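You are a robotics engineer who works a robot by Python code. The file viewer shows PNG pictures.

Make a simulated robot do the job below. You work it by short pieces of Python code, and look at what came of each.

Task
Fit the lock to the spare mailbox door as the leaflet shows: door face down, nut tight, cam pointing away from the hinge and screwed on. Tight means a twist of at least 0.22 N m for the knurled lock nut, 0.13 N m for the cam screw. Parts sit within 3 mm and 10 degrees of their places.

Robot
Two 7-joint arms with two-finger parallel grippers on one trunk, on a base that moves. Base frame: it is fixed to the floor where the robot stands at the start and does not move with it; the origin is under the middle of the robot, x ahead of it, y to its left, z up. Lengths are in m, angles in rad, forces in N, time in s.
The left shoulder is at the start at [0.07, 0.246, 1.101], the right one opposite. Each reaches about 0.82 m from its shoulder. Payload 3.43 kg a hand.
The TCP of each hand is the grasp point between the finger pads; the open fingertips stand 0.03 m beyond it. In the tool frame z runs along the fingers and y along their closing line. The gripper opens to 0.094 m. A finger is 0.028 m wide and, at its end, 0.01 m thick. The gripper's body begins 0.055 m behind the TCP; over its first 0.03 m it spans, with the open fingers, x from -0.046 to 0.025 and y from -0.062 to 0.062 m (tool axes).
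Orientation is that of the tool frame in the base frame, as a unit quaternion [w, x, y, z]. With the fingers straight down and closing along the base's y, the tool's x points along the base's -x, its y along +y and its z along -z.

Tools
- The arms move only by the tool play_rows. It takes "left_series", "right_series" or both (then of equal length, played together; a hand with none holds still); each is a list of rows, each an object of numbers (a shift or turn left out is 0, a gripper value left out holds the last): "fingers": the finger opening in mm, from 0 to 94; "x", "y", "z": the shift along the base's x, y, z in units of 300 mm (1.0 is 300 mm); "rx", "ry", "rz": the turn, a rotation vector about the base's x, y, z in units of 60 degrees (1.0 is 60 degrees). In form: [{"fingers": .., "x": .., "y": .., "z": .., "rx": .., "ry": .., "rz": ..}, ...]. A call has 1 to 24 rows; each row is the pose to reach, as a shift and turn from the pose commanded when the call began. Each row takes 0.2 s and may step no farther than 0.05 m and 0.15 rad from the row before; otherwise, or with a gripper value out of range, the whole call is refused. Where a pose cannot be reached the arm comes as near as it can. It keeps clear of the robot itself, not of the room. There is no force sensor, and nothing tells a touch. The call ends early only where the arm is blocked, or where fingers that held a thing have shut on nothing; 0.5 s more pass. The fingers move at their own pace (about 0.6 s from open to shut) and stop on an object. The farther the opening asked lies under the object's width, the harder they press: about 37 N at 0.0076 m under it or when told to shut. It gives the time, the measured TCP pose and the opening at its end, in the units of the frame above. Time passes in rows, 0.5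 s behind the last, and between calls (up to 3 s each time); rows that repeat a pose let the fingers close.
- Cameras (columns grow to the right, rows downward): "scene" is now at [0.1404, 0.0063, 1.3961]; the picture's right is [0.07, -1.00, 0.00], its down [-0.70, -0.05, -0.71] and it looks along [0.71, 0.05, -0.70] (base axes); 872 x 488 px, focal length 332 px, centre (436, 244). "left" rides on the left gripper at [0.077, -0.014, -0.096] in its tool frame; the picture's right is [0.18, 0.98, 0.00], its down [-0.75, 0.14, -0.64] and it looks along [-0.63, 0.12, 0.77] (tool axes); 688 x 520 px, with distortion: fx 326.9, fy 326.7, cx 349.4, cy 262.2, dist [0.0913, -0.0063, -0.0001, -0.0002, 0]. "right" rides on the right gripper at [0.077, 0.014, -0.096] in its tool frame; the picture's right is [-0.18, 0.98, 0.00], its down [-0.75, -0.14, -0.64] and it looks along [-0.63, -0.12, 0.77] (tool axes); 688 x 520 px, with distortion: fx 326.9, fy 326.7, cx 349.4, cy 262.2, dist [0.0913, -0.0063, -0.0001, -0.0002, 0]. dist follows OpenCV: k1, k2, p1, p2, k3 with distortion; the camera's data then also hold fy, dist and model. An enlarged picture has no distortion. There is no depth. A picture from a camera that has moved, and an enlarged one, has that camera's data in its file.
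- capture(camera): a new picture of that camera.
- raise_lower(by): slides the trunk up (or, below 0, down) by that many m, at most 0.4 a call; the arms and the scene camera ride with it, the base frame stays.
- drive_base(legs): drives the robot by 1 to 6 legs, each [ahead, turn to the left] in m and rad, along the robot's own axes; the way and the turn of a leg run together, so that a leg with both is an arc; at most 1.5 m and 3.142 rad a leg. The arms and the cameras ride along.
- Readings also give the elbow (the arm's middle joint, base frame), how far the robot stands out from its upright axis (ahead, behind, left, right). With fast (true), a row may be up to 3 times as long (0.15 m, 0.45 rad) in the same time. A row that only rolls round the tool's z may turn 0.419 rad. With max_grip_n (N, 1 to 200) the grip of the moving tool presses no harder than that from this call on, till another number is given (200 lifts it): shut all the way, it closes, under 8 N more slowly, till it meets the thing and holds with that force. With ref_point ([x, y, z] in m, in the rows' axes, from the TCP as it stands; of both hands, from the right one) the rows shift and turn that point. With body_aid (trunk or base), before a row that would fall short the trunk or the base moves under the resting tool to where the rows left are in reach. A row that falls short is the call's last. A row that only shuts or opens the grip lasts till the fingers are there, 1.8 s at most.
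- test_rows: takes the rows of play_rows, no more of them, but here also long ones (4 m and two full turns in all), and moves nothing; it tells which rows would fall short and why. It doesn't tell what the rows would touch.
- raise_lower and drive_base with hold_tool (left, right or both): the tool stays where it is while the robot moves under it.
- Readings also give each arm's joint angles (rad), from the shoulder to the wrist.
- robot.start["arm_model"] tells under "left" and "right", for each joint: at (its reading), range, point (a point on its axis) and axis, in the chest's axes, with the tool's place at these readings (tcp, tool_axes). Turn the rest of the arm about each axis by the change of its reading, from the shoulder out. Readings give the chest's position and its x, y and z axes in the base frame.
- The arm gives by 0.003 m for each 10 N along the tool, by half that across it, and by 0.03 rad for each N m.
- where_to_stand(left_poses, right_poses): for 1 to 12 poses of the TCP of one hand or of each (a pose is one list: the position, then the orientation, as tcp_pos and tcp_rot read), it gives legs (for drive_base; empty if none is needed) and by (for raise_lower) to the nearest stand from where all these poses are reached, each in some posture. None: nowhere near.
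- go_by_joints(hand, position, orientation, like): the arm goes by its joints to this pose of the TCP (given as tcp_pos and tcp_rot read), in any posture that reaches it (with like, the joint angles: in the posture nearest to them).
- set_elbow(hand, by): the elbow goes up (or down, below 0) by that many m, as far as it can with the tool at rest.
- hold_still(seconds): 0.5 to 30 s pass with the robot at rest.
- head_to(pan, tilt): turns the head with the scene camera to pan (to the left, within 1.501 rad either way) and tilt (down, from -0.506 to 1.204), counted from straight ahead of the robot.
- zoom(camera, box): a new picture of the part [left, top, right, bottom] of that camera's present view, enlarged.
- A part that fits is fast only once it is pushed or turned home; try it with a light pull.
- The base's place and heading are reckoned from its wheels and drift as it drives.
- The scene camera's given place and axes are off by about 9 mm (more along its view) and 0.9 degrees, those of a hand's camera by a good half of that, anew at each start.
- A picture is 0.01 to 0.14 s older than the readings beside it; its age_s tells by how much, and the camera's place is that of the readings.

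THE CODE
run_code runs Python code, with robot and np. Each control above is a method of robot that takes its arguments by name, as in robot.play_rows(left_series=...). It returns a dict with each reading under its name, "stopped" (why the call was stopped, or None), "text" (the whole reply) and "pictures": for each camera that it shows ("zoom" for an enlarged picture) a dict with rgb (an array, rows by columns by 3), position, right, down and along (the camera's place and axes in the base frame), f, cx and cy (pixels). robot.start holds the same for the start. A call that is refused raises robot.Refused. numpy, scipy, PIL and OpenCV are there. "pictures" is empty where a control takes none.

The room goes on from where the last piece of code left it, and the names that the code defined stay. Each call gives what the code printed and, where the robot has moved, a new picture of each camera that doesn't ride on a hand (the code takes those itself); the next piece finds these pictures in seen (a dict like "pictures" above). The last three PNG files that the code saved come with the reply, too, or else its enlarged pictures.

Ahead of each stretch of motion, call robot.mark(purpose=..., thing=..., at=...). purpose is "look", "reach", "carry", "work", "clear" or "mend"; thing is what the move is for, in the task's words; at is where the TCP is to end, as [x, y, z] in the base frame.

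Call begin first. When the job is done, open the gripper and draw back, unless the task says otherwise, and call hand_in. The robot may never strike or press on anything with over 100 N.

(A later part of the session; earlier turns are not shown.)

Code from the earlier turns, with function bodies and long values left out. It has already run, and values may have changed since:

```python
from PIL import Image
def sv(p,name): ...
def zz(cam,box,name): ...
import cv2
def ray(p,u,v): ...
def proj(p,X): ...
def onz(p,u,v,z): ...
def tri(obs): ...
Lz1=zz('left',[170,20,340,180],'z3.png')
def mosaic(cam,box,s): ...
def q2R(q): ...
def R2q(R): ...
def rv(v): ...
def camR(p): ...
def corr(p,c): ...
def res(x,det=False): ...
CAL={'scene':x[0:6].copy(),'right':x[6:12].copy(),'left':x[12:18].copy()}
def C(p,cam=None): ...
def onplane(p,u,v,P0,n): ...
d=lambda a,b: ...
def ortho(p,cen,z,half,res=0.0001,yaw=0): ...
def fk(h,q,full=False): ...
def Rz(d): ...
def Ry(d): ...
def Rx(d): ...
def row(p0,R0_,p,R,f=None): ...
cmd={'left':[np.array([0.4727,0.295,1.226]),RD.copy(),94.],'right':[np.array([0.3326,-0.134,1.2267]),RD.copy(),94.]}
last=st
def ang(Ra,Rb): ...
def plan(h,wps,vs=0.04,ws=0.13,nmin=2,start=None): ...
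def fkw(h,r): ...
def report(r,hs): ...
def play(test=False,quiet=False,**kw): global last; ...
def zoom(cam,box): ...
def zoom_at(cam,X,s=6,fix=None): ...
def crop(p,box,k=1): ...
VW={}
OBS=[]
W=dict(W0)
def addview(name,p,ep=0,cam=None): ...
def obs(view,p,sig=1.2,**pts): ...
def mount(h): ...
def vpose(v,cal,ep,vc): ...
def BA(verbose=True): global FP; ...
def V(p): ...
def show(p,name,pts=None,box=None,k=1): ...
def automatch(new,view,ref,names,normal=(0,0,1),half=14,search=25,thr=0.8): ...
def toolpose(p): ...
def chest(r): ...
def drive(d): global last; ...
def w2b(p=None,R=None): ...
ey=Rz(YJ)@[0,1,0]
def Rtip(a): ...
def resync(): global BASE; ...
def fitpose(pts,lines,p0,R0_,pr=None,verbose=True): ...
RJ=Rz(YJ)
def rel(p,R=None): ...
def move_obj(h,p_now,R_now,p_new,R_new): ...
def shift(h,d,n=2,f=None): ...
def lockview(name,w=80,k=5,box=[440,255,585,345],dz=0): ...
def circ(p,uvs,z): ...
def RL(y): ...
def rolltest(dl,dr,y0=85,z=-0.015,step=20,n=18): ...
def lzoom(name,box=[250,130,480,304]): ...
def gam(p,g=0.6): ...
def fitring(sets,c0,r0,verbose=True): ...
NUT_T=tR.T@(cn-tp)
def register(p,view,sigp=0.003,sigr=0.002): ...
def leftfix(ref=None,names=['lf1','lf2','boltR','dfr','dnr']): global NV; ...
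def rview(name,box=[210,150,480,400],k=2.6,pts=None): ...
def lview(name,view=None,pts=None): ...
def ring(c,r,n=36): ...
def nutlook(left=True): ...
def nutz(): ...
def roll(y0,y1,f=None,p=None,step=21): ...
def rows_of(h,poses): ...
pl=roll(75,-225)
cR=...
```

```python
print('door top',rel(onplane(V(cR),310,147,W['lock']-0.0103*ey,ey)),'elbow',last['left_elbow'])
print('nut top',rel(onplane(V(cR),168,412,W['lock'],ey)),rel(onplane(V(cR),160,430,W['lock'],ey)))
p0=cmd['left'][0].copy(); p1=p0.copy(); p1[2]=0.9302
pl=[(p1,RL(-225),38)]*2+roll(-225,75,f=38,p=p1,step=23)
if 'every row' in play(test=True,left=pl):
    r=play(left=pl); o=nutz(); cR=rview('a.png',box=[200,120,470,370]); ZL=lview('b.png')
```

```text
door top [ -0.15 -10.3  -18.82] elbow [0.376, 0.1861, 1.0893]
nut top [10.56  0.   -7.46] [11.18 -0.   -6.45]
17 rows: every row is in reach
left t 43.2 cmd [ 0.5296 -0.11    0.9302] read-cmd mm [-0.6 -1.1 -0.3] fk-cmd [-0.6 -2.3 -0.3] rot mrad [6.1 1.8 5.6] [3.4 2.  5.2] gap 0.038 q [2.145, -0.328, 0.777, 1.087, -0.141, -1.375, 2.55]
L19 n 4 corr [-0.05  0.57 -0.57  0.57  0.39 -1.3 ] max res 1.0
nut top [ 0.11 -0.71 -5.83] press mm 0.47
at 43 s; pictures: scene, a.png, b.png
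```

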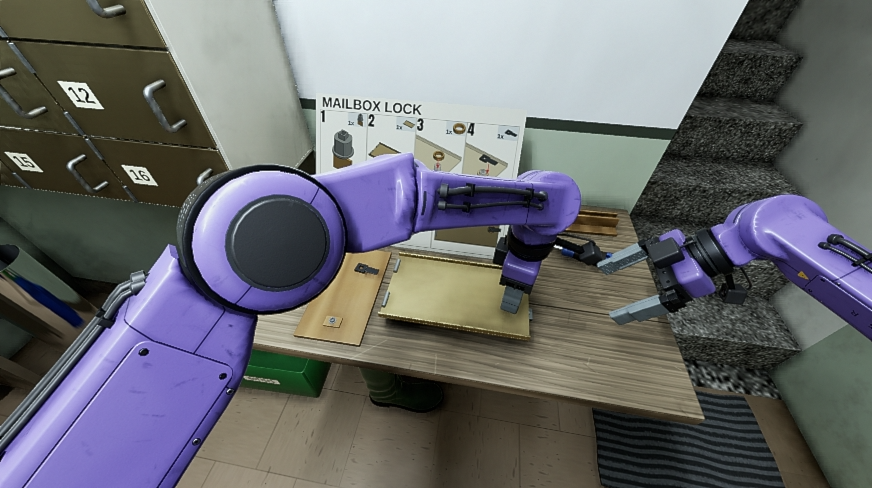

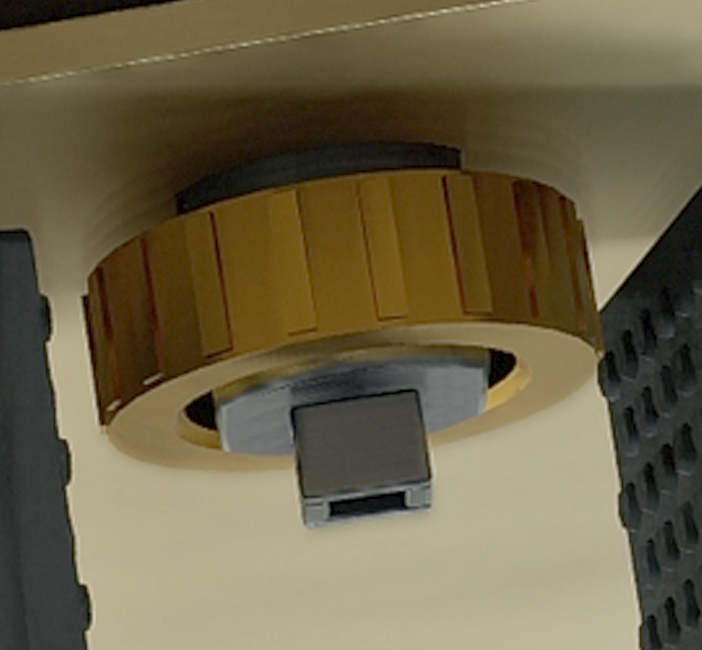

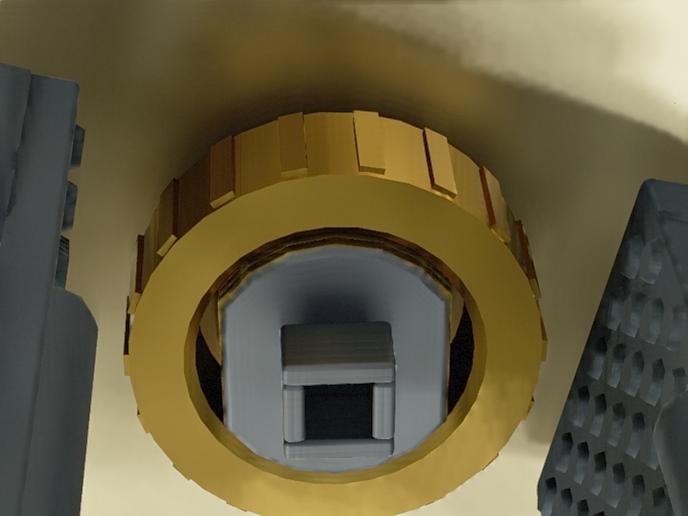

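```python
def stroke(y0,y1,pitch,f=0,step=23):
    pl=roll(y0,y1,f=f,step=step); n=len(pl); out=[]; prev=RL(y0); a=0
    for p,R,ff in pl:
        a+=ang(R,prev); prev=R; out.append((p-[0,0,pitch*a/(2*np.pi)],R,ff))
    return out
try:
    r=play(left=[(cmd['left'][0],RL(75),0)]+stroke(75,-225,0.0015),max_grip_n=16)
except robot.Refused as e:
    print('refused',e)
else:
    cR=rview('a.png',box=[200,120,470,370]); ZL=lview('b.png')
```

```text
left t 47.7 cmd [ 0.5296 -0.11    0.929 ] read-cmd mm [-0.7 -0.4  0.1] fk-cmd [-2.7 -1.   0.4] rot mrad [ 3.6 -1.7  2.7] [ 4.4 -1.4  1.5] gap 0.0281 q [1.532, -0.103, 1.686, 1.096, -0.977, -2.044, -2.136]
at 48 s; pictures: scene, a.png, b.png
```

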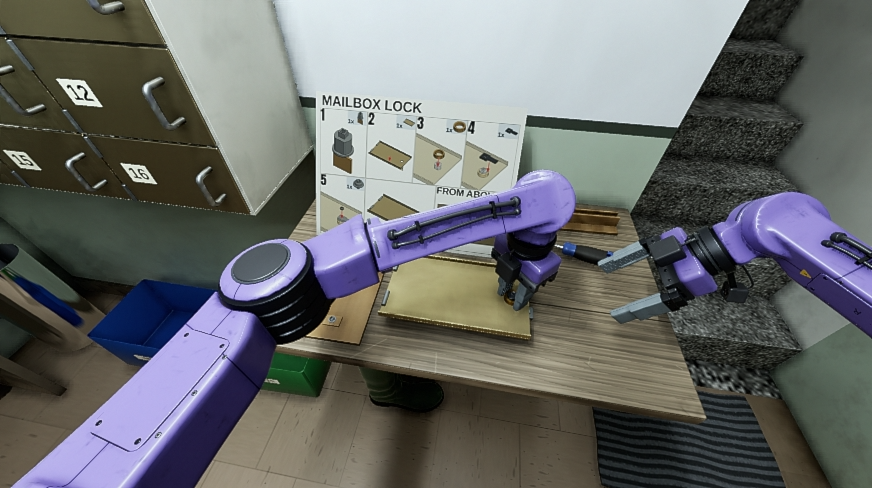

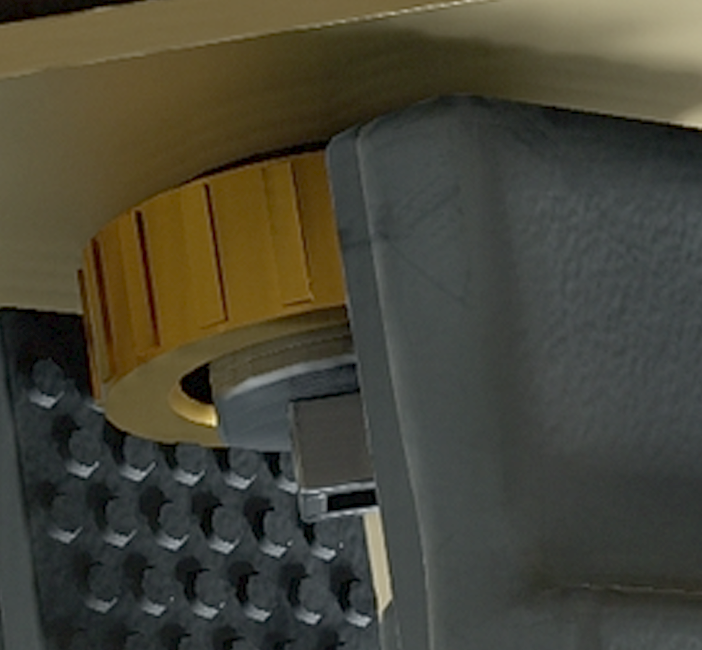

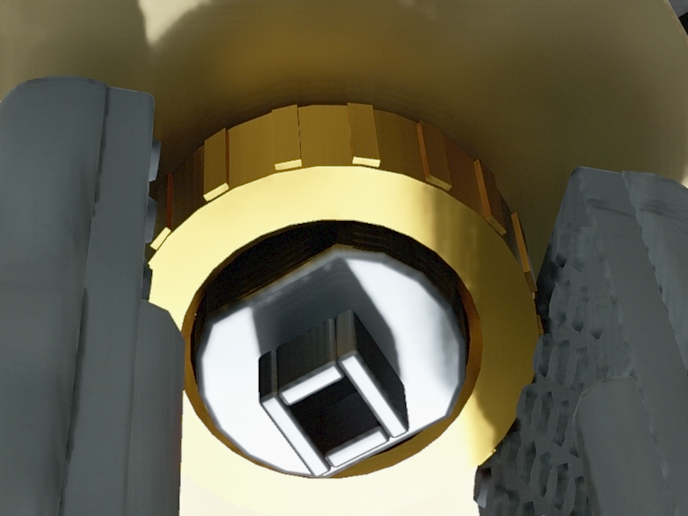

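```python
p1=cmd['left'][0].copy()
r=play(left=[(p1,RL(-225),38)]+roll(-225,75,f=38,p=p1,step=23)); o=nutz(); cR=rview('a.png',box=[200,120,470,370]); ZL=lview('b.png')
```

```text
left t 51.7 cmd [ 0.5296 -0.11    0.929 ] read-cmd mm [ 0.5 -1.5 -0.7] fk-cmd [-0.3 -0.3 -1. ] rot mrad [-2.1 -3.9  7.3] [-0.4 -2.4  4.2] gap 0.0379 q [2.131, -0.309, 0.799, 1.1, -0.185, -1.367, 2.564]
L20 n 4 corr [-1.18  0.52 -0.32  0.96 -0.06  1.23] max res 1.1
nut top [ 0.6  -0.29 -7.97] press mm -0.42
at 52 s; pictures: scene, a.png, b.png
```

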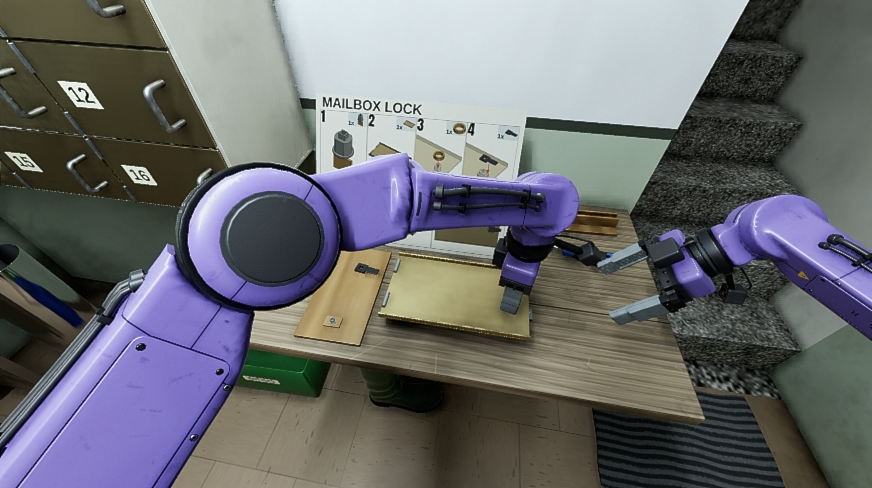

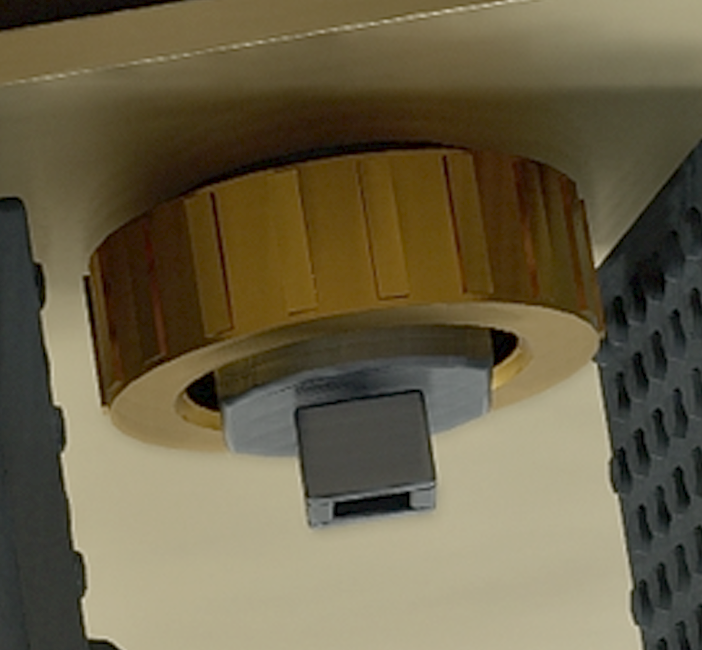

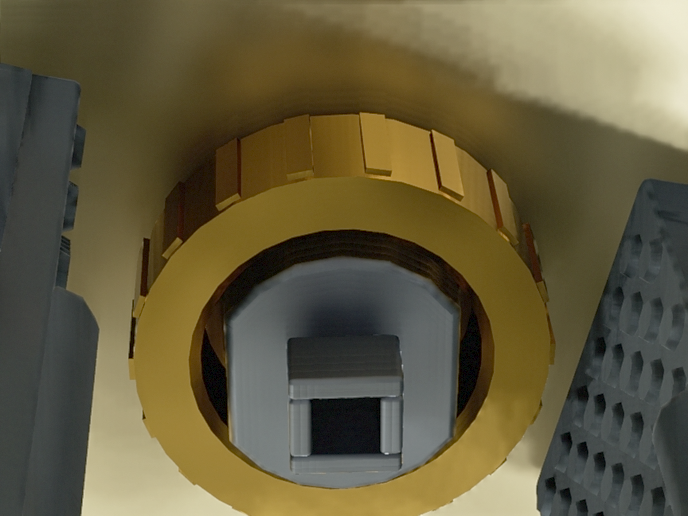

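```python
cmdp=cmd['left'][0]+[0,0,0.0004]
pl=[(p+[0,0,0.0004],R,f) for p,R,f in [(cmd['left'][0],RL(75),0)]+stroke(75,-225,0.0015)]
r=play(left=pl,max_grip_n=16)
cR=rview('a.png',box=[200,120,470,370]); ZL=lview('b.png')
```

```text
left t 56.0 cmd [ 0.5296 -0.11    0.9281] read-cmd mm [ 0.3 -1.7  0.3] fk-cmd [ 0.1 -0.5  0.4] rot mrad [-1.8  0.8  2.7] [-1.7  2.2  1.9] gap 0.028 q [1.501, -0.106, 1.721, 1.091, -1.005, -2.066, -2.131]
at 56 s; pictures: scene, a.png, b.png
```

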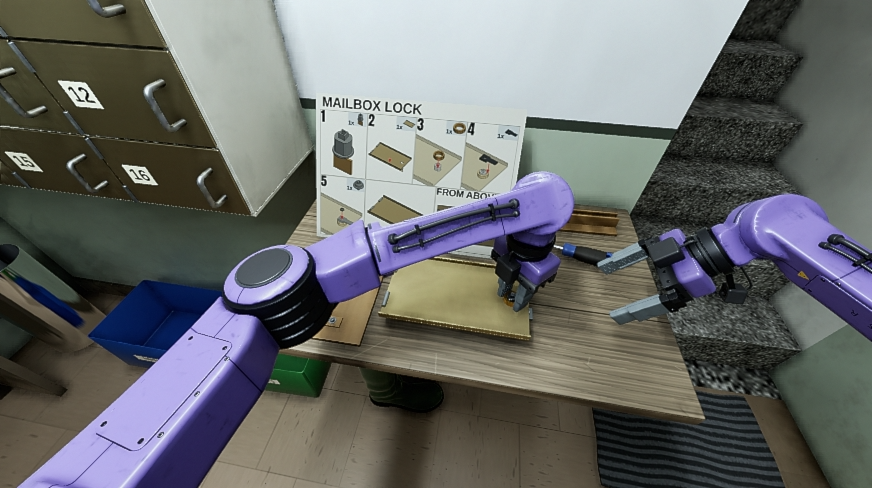

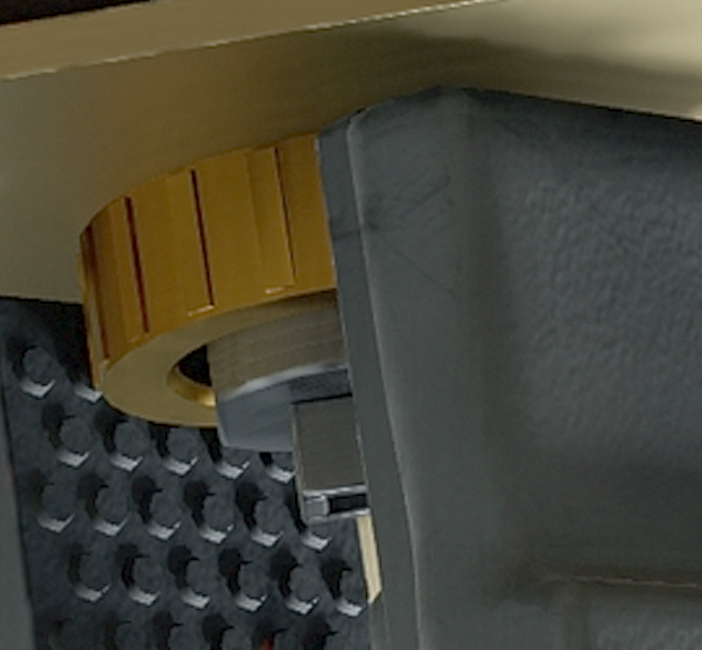

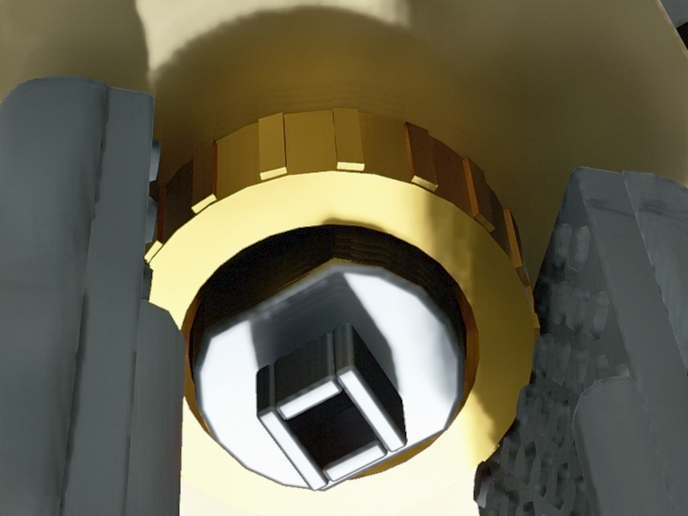

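```python
def toolcam(p):
    """picture with its pose in the tool frame"""
    h=p['cam']; t,R=mount(h); t=t+R@CAL[h][:3]; R=R@rv(CAL[h][3:]); q=dict(p); q['position']=t; q['right'],q['down'],q['along']=R.T; return q
def unwrap(p,c=None,rad=0.0146,zs=(0.0215,0.032),span=70):
    c=NUT_T if c is None else c
    a=np.radians(np.arange(-span,span,0.2)); z=np.linspace(*zs,70); A,Z=np.meshgrid(a,z)
    uv=proj(toolcam(p),np.c_[c[0]+rad*np.cos(A).ravel(),c[1]+rad*np.sin(A).ravel(),Z.ravel()]).astype(np.float32)
    return cv2.remap(gam(p)['rgb'],uv[:,0].reshape(A.shape),uv[:,1].reshape(A.shape),cv2.INTER_CUBIC)
ZLa=ZL; Ma=mosaic('left',[0,0,688,350],2); ra=last
r=play(left=roll(-225,-237,f=0,step=7))
ZLb=lview('b.png'); Mb=mosaic('left',[0,0,688,350],2)
Image.fromarray(np.vstack([unwrap(ZLa),unwrap(ZLb)])).save('a.png')
```

```text
left t 56.8 cmd [ 0.5296 -0.11    0.9281] read-cmd mm [ 0.1 -1.8  0.3] fk-cmd [ 0.3 -0.2  0.4] rot mrad [0.  0.  1.8] [-0.1 -0.4  1.7] gap 0.028 q [1.491, -0.108, 1.735, 1.091, -1.016, -2.08, -2.334]
at 57 s; pictures: scene, b.png, a.png
```

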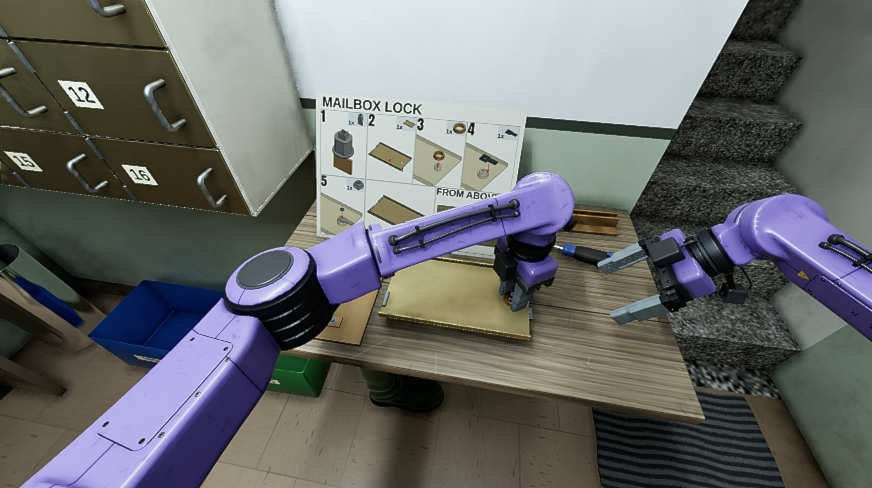

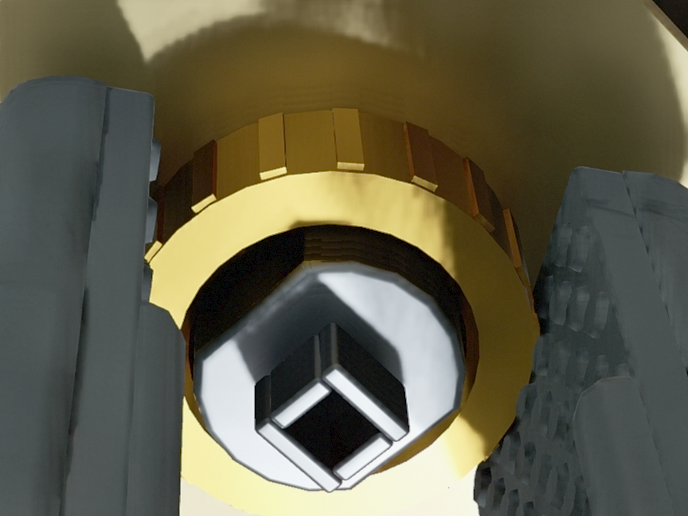

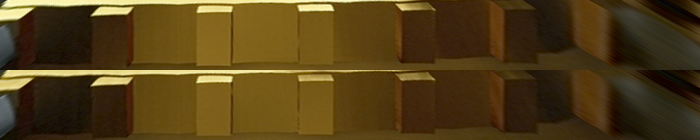

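```python
p1=cmd['left'][0].copy()+[0,0,0.0003]
r=play(left=[(p1,RL(-237),38)]+roll(-237,63,f=38,p=p1,step=23)); cR=rview('a.png',box=[200,120,470,370]); ZLa=lview('b.png')
ZS,cS=lockview('c.png',w=110,k=3.5,dz=-0.012)
```

```text
left t 60.8 cmd [ 0.5296 -0.11    0.9284] read-cmd mm [ 1.2 -0.  -0.9] fk-cmd [ 1.1 -0.6 -0.5] rot mrad [ 2.7 -0.8  4.6] [ 3.  -3.8  6.6] gap 0.038 q [2.114, -0.3, 0.824, 1.089, -0.215, -1.389, 2.379]
at 61 s; pictures: scene, a.png, b.png, c.png
```

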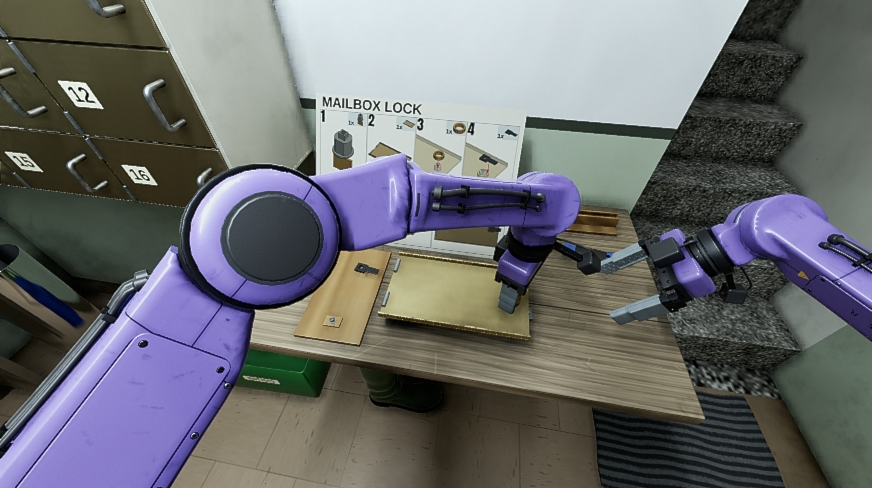

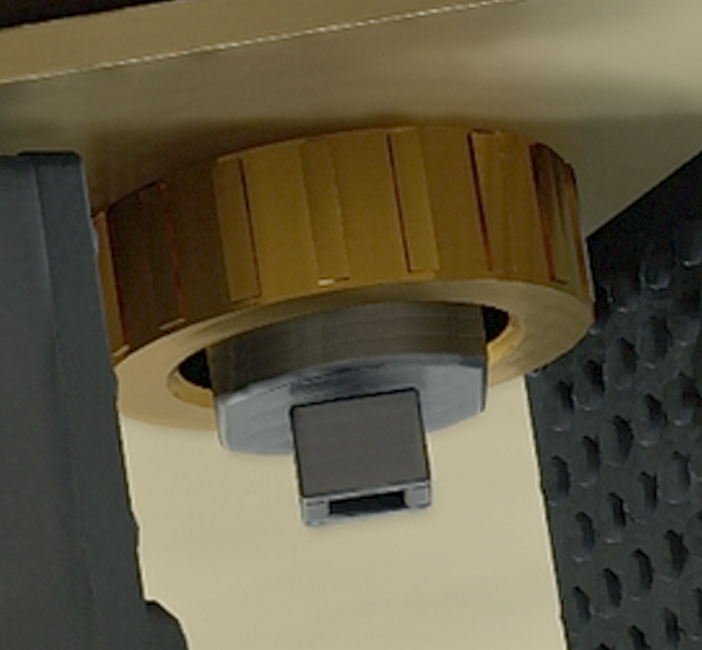

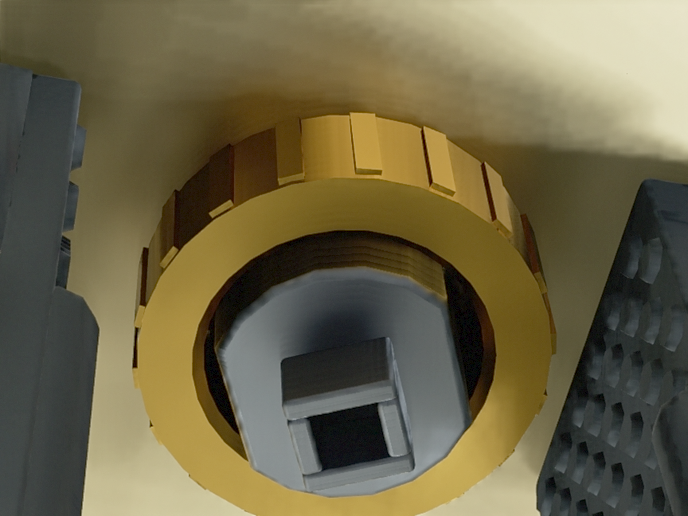

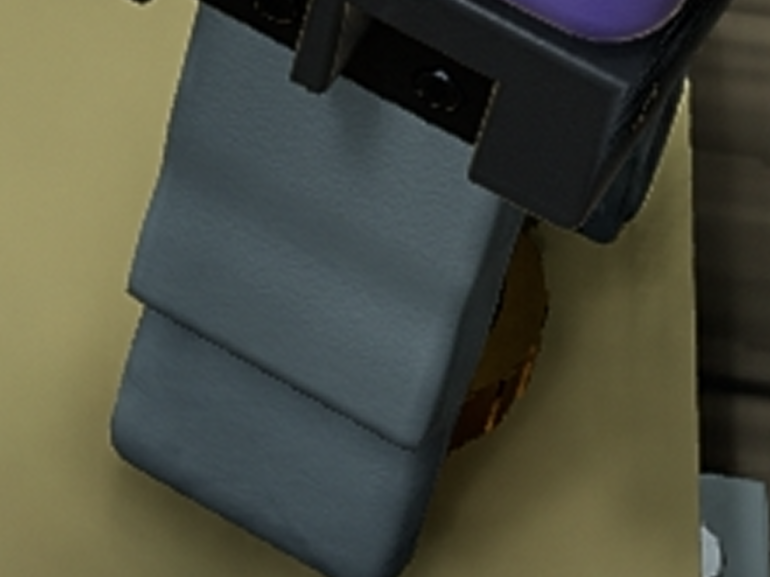

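```python
def phase(a,b):
    A=cv2.cvtColor(unwrap(a),cv2.COLOR_RGB2GRAY).astype(float); B=cv2.cvtColor(unwrap(b),cv2.COLOR_RGB2GRAY).astype(float)
    g=lambda I:np.sqrt(np.abs(np.gradient(cv2.GaussianBlur(I[22:55],(0,0),1.2).mean(0))))
    ga,gb=g(A),g(B); s=[np.corrcoef(ga[110:590],gb[110+k:590+k])[0,1] for k in range(-50,51)]
    return (np.argmax(s)-50)*0.2,round(max(s),2)
r=play(left=[(cmd['left'][0],RL(63),0)]+stroke(63,23,0.0015,step=16),max_grip_n=16)
Zs=[lview('b.png')]; YAW=23
for i in range(4):
    r=play(left=stroke(YAW,YAW-50,0.0012,step=16)); YAW-=50
    Zs.append(lview('b.png')); ph_=phase(Zs[-2],Zs[-1]); print(YAW,ph_)
    if abs(ph_[0])>0.7 or r['stopped']: break
Image.fromarray(np.vstack([unwrap(z) for z in Zs])).save('a.png'); cR=rview('c.png',box=[200,120,470,370])
```

```text
left t 62.7 cmd [ 0.5296 -0.11    0.9282] read-cmd mm [-2.3 -0.5  0.3] fk-cmd [-0.2 -0.1 -0.4] rot mrad [ 0.9 -5.9 -1.8] [ 2.9 -6.6 -1.2] gap 0.028 q [2.039, -0.234, 0.953, 1.101, -0.377, -1.452, 1.773]
left t 64.1 cmd [ 0.5296 -0.11    0.9281] read-cmd mm [-2.2 -0.6  0.3] fk-cmd [-1.2 -0.  -0.5] rot mrad [ 3.3 -3.  -3.6] [ 1.8 -2.7 -1.1] gap 0.028 q [1.925, -0.169, 1.122, 1.098, -0.552, -1.567, 1.014]
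-27 (np.float64(-0.4), np.float64(0.76))
left t 65.5 cmd [ 0.5296 -0.11    0.9279] read-cmd mm [-2.2 -0.7  0.3] fk-cmd [-1.1 -1.   0.3] rot mrad [ 0.2 -2.8  1.2] [-0.3 -1.8  0.9] gap 0.028 q [1.806, -0.126, 1.288, 1.096, -0.705, -1.689, 0.241]
-77 (np.float64(-0.2), np.float64(0.67))
left t 66.9 cmd [ 0.5296 -0.11    0.9277] read-cmd mm [-1.7 -0.3 -1.1] fk-cmd [0.  1.  0.4] rot mrad [0.  0.  6.4] [2.3 0.8 6.1] gap 0.0281 q [1.7, -0.101, 1.436, 1.094, -0.819, -1.815, -0.55]
-127 (np.float64(-8.4), np.float64(0.48))
at 67 s; pictures: scene, b.png, a.png, c.png
```

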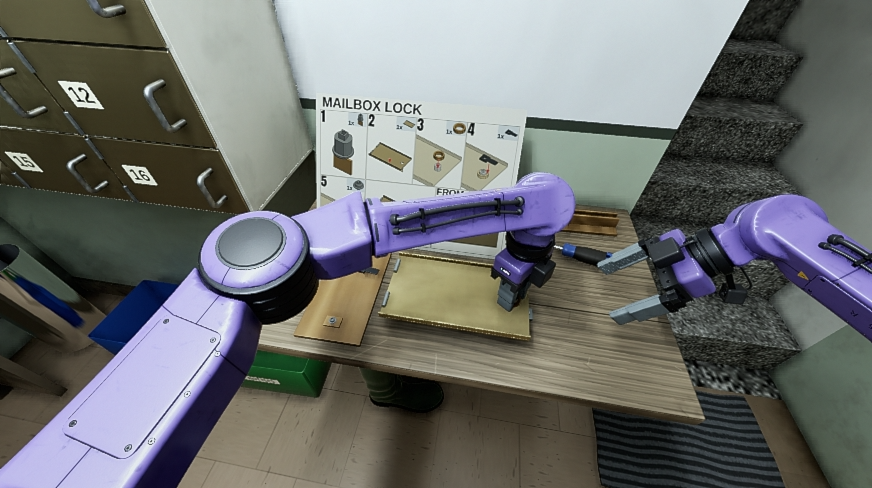

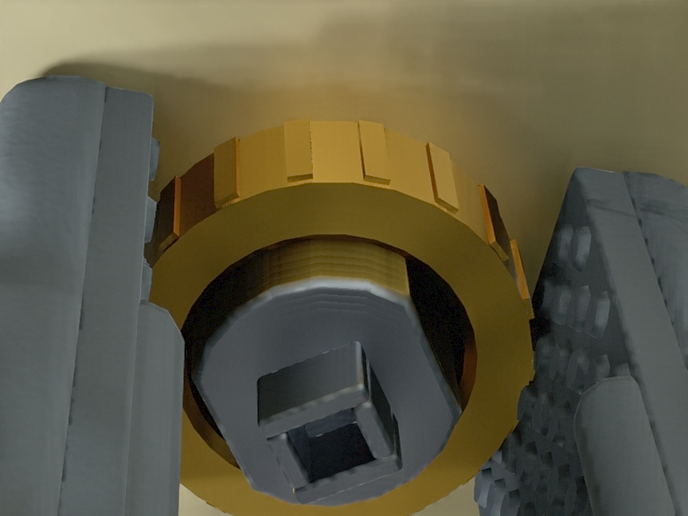

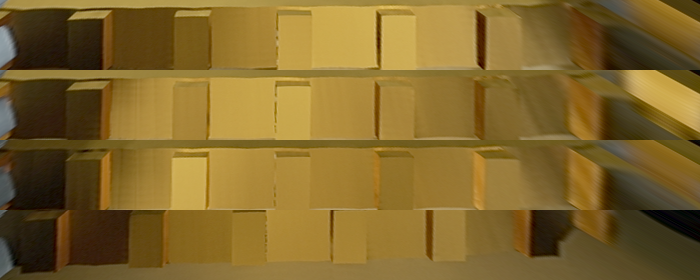

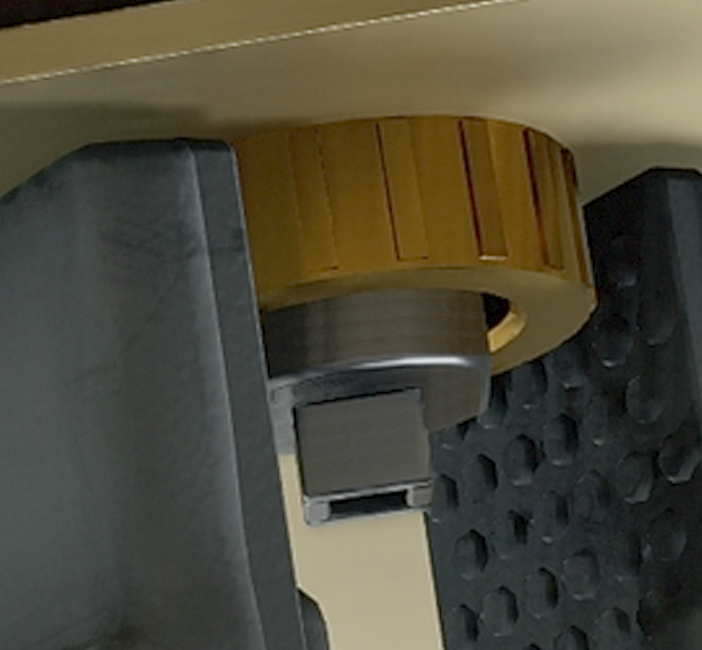

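```python
r=play(left=[(cmd['left'][0],RL(YAW),0)]+roll(YAW,YAW-15,f=0,step=7),max_grip_n=32); YAW-=15
Zs.append(lview('b.png')); print(YAW,phase(Zs[-2],Zs[-1]))
Image.fromarray(np.vstack([unwrap(z) for z in Zs[-2:]])).save('a.png'); cR=rview('c.png',box=[200,120,470,370])
```

```text
left t 68.3 cmd [ 0.5296 -0.11    0.9277] read-cmd mm [-0.9 -0.1 -0.7] fk-cmd [-1.6 -1.1  1.4] rot mrad [ 4.4 -0.8  7.9] [ 2.7 -1.1  6.5] gap 0.0283 q [1.669, -0.103, 1.484, 1.093, -0.852, -1.857, -0.782]
-142 (np.float64(-7.2), np.float64(0.5))
at 68 s; pictures: scene, b.png, a.png, c.png
```

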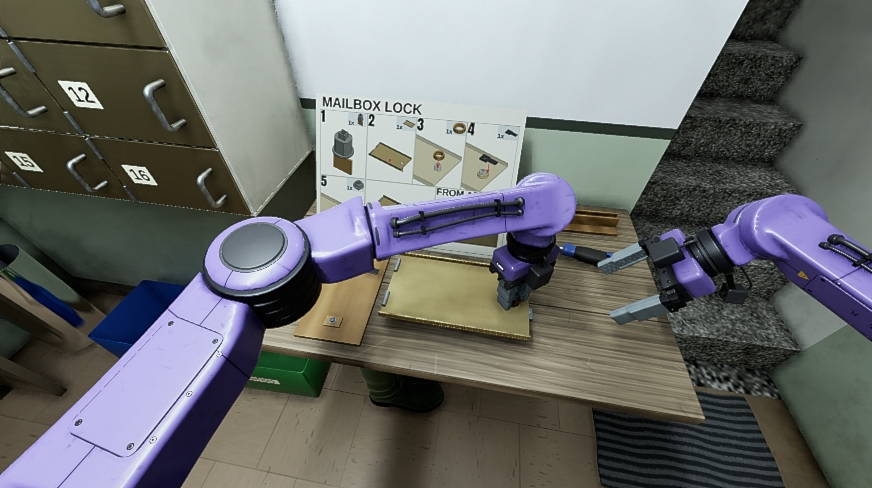

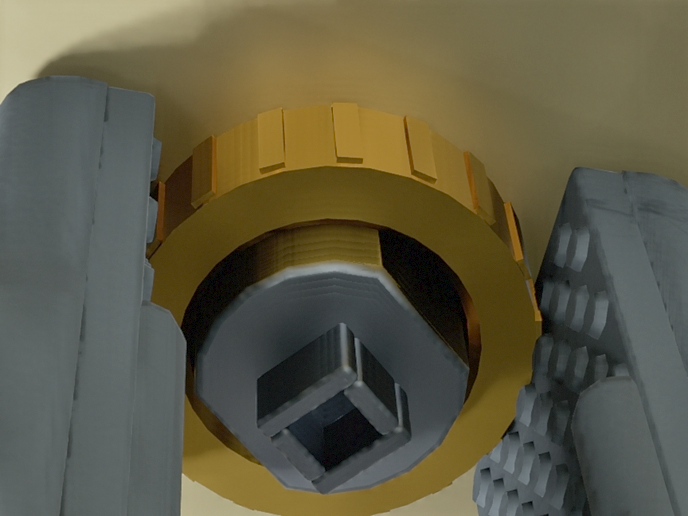

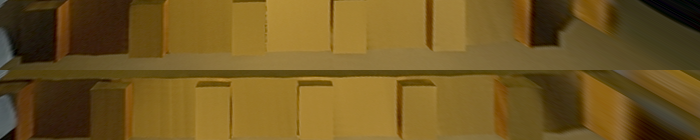

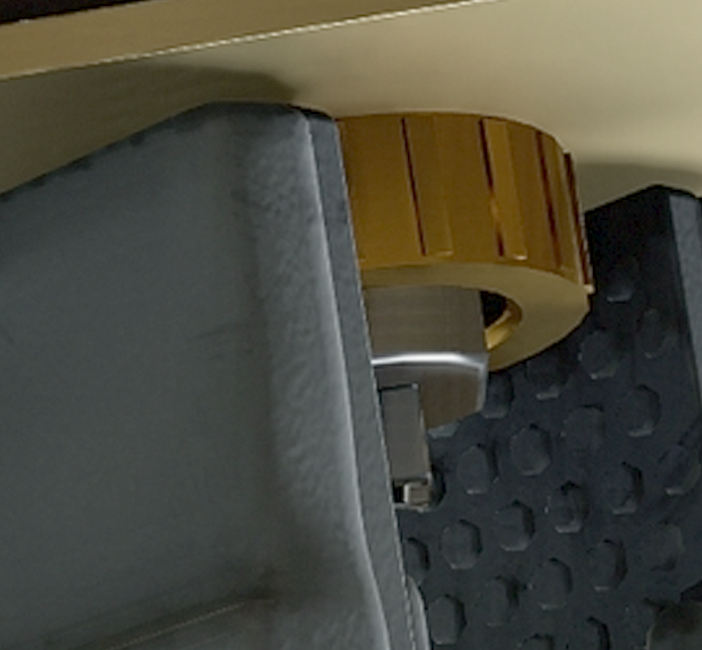

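```python
for i in range(2):
    pre=[(cmd['left'][0],RL(YAW),0)] if i==0 else []
    r=play(left=pre+roll(YAW,YAW-16,f=0,step=8),max_grip_n=200); YAW-=16
    Zs.append(lview('b.png')); print(YAW,phase(Zs[-2],Zs[-1]))
Image.fromarray(np.vstack([unwrap(z) for z in Zs[-3:]])).save('a.png'); ZS,cS=lockview('c.png',w=110,k=3.5,dz=-0.012)
```

```text
left t 69.4 cmd [ 0.5296 -0.11    0.9277] read-cmd mm [ 0.3 -0.9 -1.3] fk-cmd [-0.5 -0.2  0.6] rot mrad [ 4.   0.6 13.7] [ 4.7  1.4 13.9] gap 0.0279 q [1.648, -0.103, 1.51, 1.086, -0.869, -1.883, -1.045]
-158 (np.float64(5.6000000000000005), np.float64(0.46))
left t 70.2 cmd [ 0.5296 -0.11    0.9277] read-cmd mm [ 0.1 -1.  -1.2] fk-cmd [-0.8 -1.1  1.2] rot mrad [2.  0.  1.7] [ 1.3 -2.2  2.5] gap 0.0279 q [1.613, -0.098, 1.564, 1.093, -0.908, -1.925, -1.309]
-174 (np.float64(5.4), np.float64(0.71))
at 70 s; pictures: scene, b.png, a.png, c.png
```

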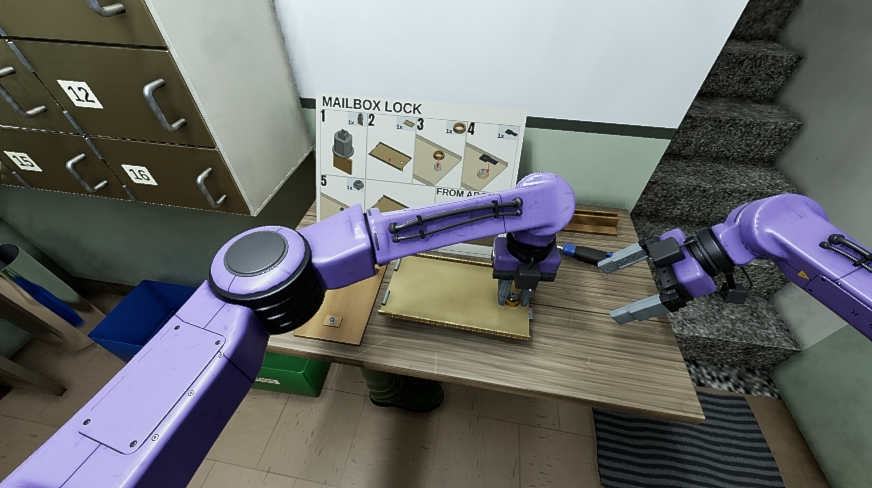

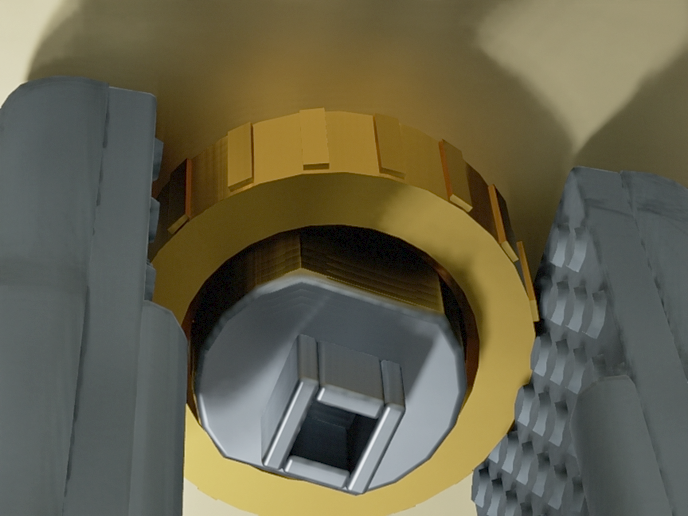

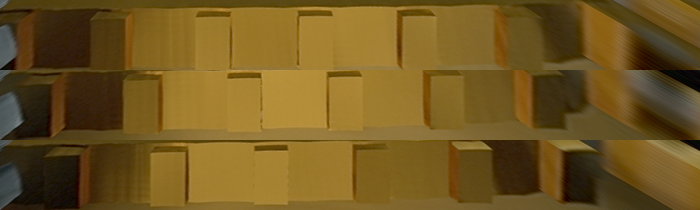

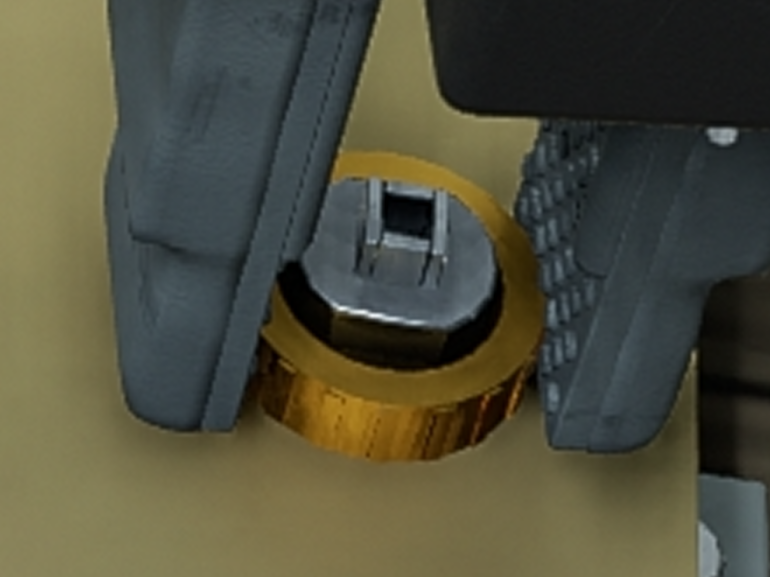

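```python
cc={k:onz(V(Lz1),*uv,0.8751) for k,uv in dict(nr=(333,392.5),nl=(383.5,410),fl=(369.5,455),fr=(319,436),tn=(264,373),tf=(256,402)).items()}
for k,v in cc.items(): print(k,v)
cen=(cc['nr']+cc['nl']+cc['fl']+cc['fr'])/4; d=(cc['tn']+cc['tf'])/2-cen; print(cen,W['cam'],np.linalg.norm(d),np.degrees(np.arctan2(d[1],d[0])))
print(np.linalg.norm(cc['nl']-cc['fl']),np.linalg.norm(cc['nl']-cc['nr']),np.linalg.norm(cc['tn']-cc['tf']))
Z=zoom_at('scene',W['cam']); show(gam(Z),'a.png',box=[330,170,570,330],k=3)
```

```text
nr [0.5879 0.1783 0.8751]
nl [0.5915 0.1986 0.8751]
fl [0.612  0.1933 0.8751]
fr [0.6074 0.1725 0.8751]
tn [0.5849 0.1512 0.8751]
tf [0.5975 0.1475 0.8751]
[0.5997 0.1857 0.8751] [0.5998 0.1858 0.8752] 0.037351183867157314 -103.20801068267016
0.021147419913633104 0.020611462435306534 0.013126609881614893
at 70 s; pictures: a.png
```

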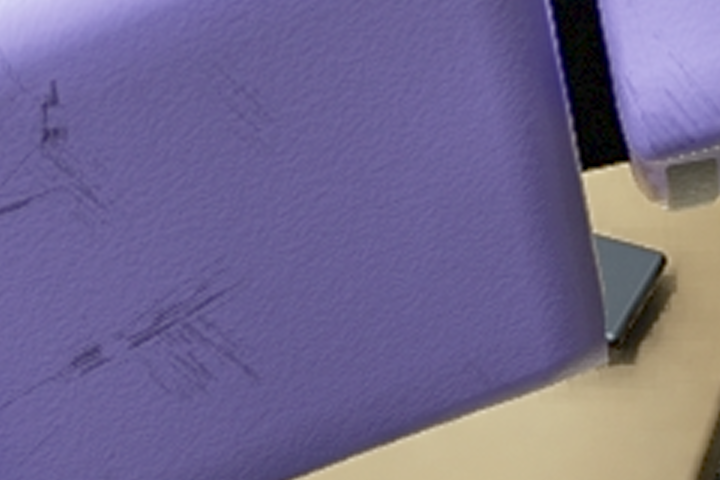

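```python
p0=cmd['left'][0].copy(); pc=w2b(np.r_[W['cam'][:2],0.922])[0]+[0.0004,0.0005,0]
pl=[(p0,RL(YAW),40)]+plan('left',[(p0+[0,0,0.032],RL(YAW+3),40),(pc+[-0.003,-0.02,0.035],RL(-102),38),(pc,RL(-98.3),36)],start=[p0,RL(YAW),40],vs=0.035)
if 'every row' in play(test=True,left=pl):
    robot.mark(purpose='reach',thing='cam',at=(pc-[0,0,0.024]).tolist())
    r=play(left=pl)
    ML21=mosaic('left',[0,0,688,350],2); sv(ML21,'a.png'); ZL21=zoom('left',[280,130,452,260]); sv(gam(ZL21),'b.png')
    ZS,cS=lockview('c.png',w=110,k=3.5,dz=-0.012)
```

```text
16 rows: every row is in reach
left t 74.1 cmd [0.6021 0.185  0.922 ] read-cmd mm [-0.9 -0.8 -0.4] fk-cmd [-0.2 -1.5  0.5] rot mrad [-1.2  1.6 -2.5] [-1.3 -1.   0.5] gap 0.0366 q [1.735, 0.63, 1.361, 1.414, -0.866, -1.785, -0.485]
at 74 s; pictures: scene, a.png, b.png, c.png
```

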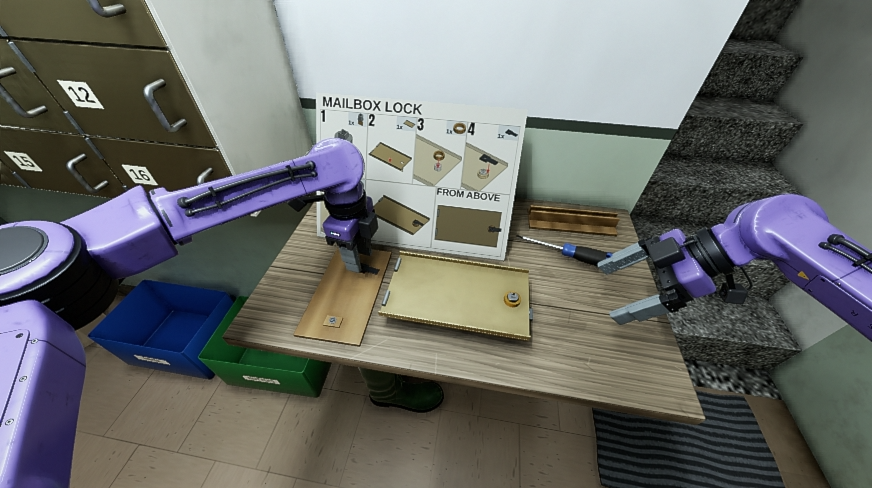

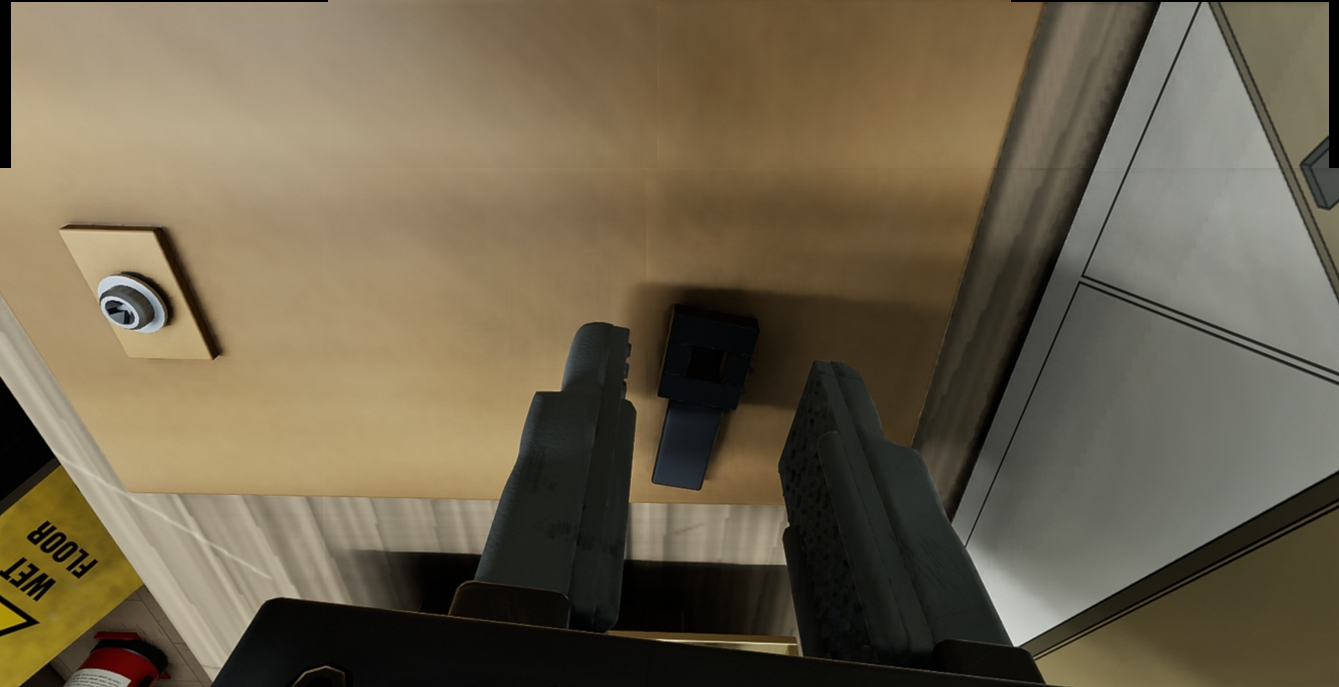

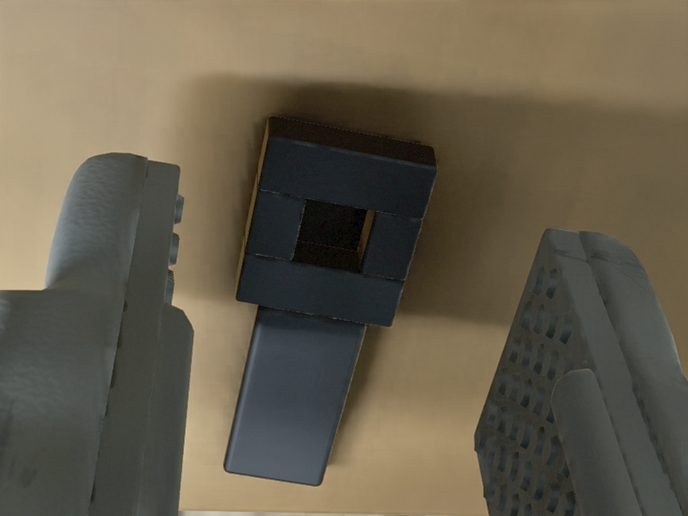

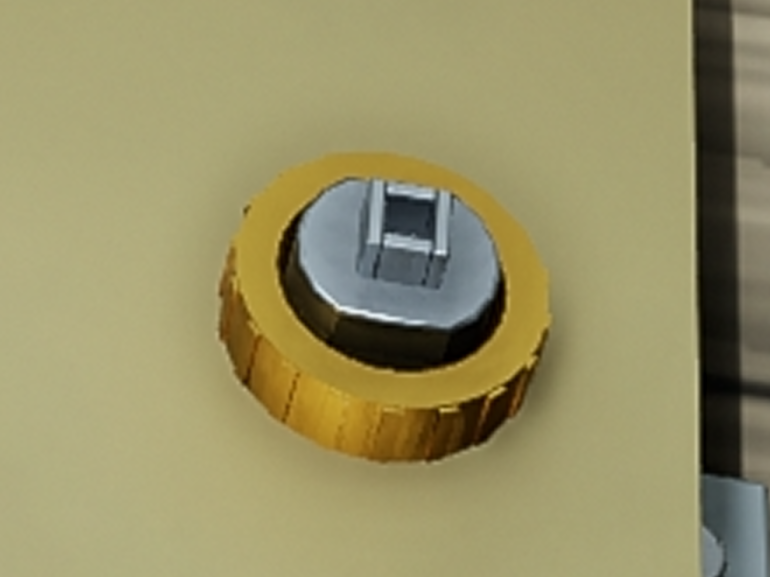

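```python
for v in [v for v in VW if v[0]=='L' and int(v[1:])>12]: VW.pop(v); OBS[:]=[o for o in OBS if o[0]!=v]
addview('L21',ML21,2); NV=21
obs('L21',ML21,sig=1,sb_nl=(59,230),sb_fl=(157,231),sb_fr=(213,360),sb_nr=(128,357),screw=(119,311),bnr=(131,492))
obs('L21',ZL21,sig=1.5,c_nl=(268,136),c_fl=(438,167),c_fr=(392,327),c_nr=(236,301),cam=(333,236.5),c_tn=(223,470),c_tf=(321,487))
obs('L0',Lz1,c_nr=(333,389),c_fr=(319,436),c_tn=(263.5,372),c_tf=(256,402))
ZL21s=zoom('left',[5,110,120,197]); ZL21s['view']='L21'; sv(ZL21s,'a.png')
BA()
for k in ['c_nl','c_fl','c_fr','c_nr','cam','c_tn','c_tf','screw','sb_nl','sb_fr','bnr','bfl','lock']: print(k,W[k])
zc=np.mean([W[k][2] for k in['c_nl','c_fl','c_fr','c_nr']]); tp,tR=toolpose(ML21)
H=np.array([onz(V(ZL21),*uv,zc) for uv in[(268,136),(438,167),(392,327),(236,301),(305,199),(376,211),(360,272),(292,260)]]); print((H-tp)@tR*1e3)
dcam=tR[:,0]; print('bottom',onplane(V(ZL21),269,116,H[0],dcam),onplane(V(ZL21),433,147,H[1],dcam))
print((np.array([W['c_tn'],W['c_tf']])-tp)@tR*1e3,tp,cmd['left'][0]-w2b(tp)[0])
```

```text
cost 97.0 bad []
scene [ 0.0025 -0.0021  0.0107 -0.0097  0.0038 -0.0118]
right [ 0.0027  0.0011  0.0011 -0.0031  0.0053  0.0061]
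left [-0.0066  0.0024  0.003   0.0012  0.      0.0047]
FP [0.0138 0.0298 0.001 ] EPO {0: array([0., 0., 0.]), 1: array([-0.0025, -0.0015,  0.0033]), 2: array([-0.0015,  0.0004,  0.0016])}
S5 [ 0.1 -0.1  0.1 -0.1 -0.1  0.2]
R5 [ 0.4 -0.1 -0.5  0.3  0.9 -0.5]
L10 [-0.1  0.3 -0.1 -0.2 -0.1  0. ]
R10 [ 0.3  0.   0.2  0.4 -0.6 -0.2]
S10 [ 0.  -0.  -0.1  0.  -0.2 -0.2]
L12 [-2.  -0.4 -0.1 -0.1  0.3 -0.1]
R12 [ 0.3  0.   0.2  0.3 -0.1 -0.3]
L21 [-0.  -0.   0.6 -0.1 -0.1 -0. ]
c_nl [0.593  0.1983 0.8739]
c_fl [0.6123 0.1938 0.8744]
c_fr [0.6072 0.173  0.8747]
c_nr [0.5878 0.1772 0.8736]
cam [0.6   0.186 0.875]
c_tn [0.5844 0.1513 0.8744]
c_tf [0.5976 0.1476 0.8742]
screw [0.4735 0.2069 0.8784]
sb_nl [0.4653 0.2222 0.8716]
sb_fr [0.4826 0.1913 0.8717]
bnr [0.4348 0.1498 0.8669]
bfl [0.6627 0.2524 0.8668]
lock [ 0.5279 -0.109   0.9148]
[[ 11.171   -9.7134  47.0543]
 [ 10.9702  10.1484  47.0526]
 [-10.711    9.9156  47.0971]
 [-10.4993  -9.9003  47.0988]
 [  4.3612  -4.1255  47.0677]
 [  4.3456   4.3786  47.0668]
 [ -3.8586   4.2835  47.0836]
 [ -3.7235  -4.1463  47.0843]]
bottom [0.5931 0.1984 0.8685] [0.6122 0.1937 0.8687]
[[-36.6871  -7.4245  46.9337]
 [-37.331    6.2947  47.1167]] [0.6    0.1854 0.9212] [0.0003 0.0009 0.0008]
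at 74 s; pictures: a.png
```

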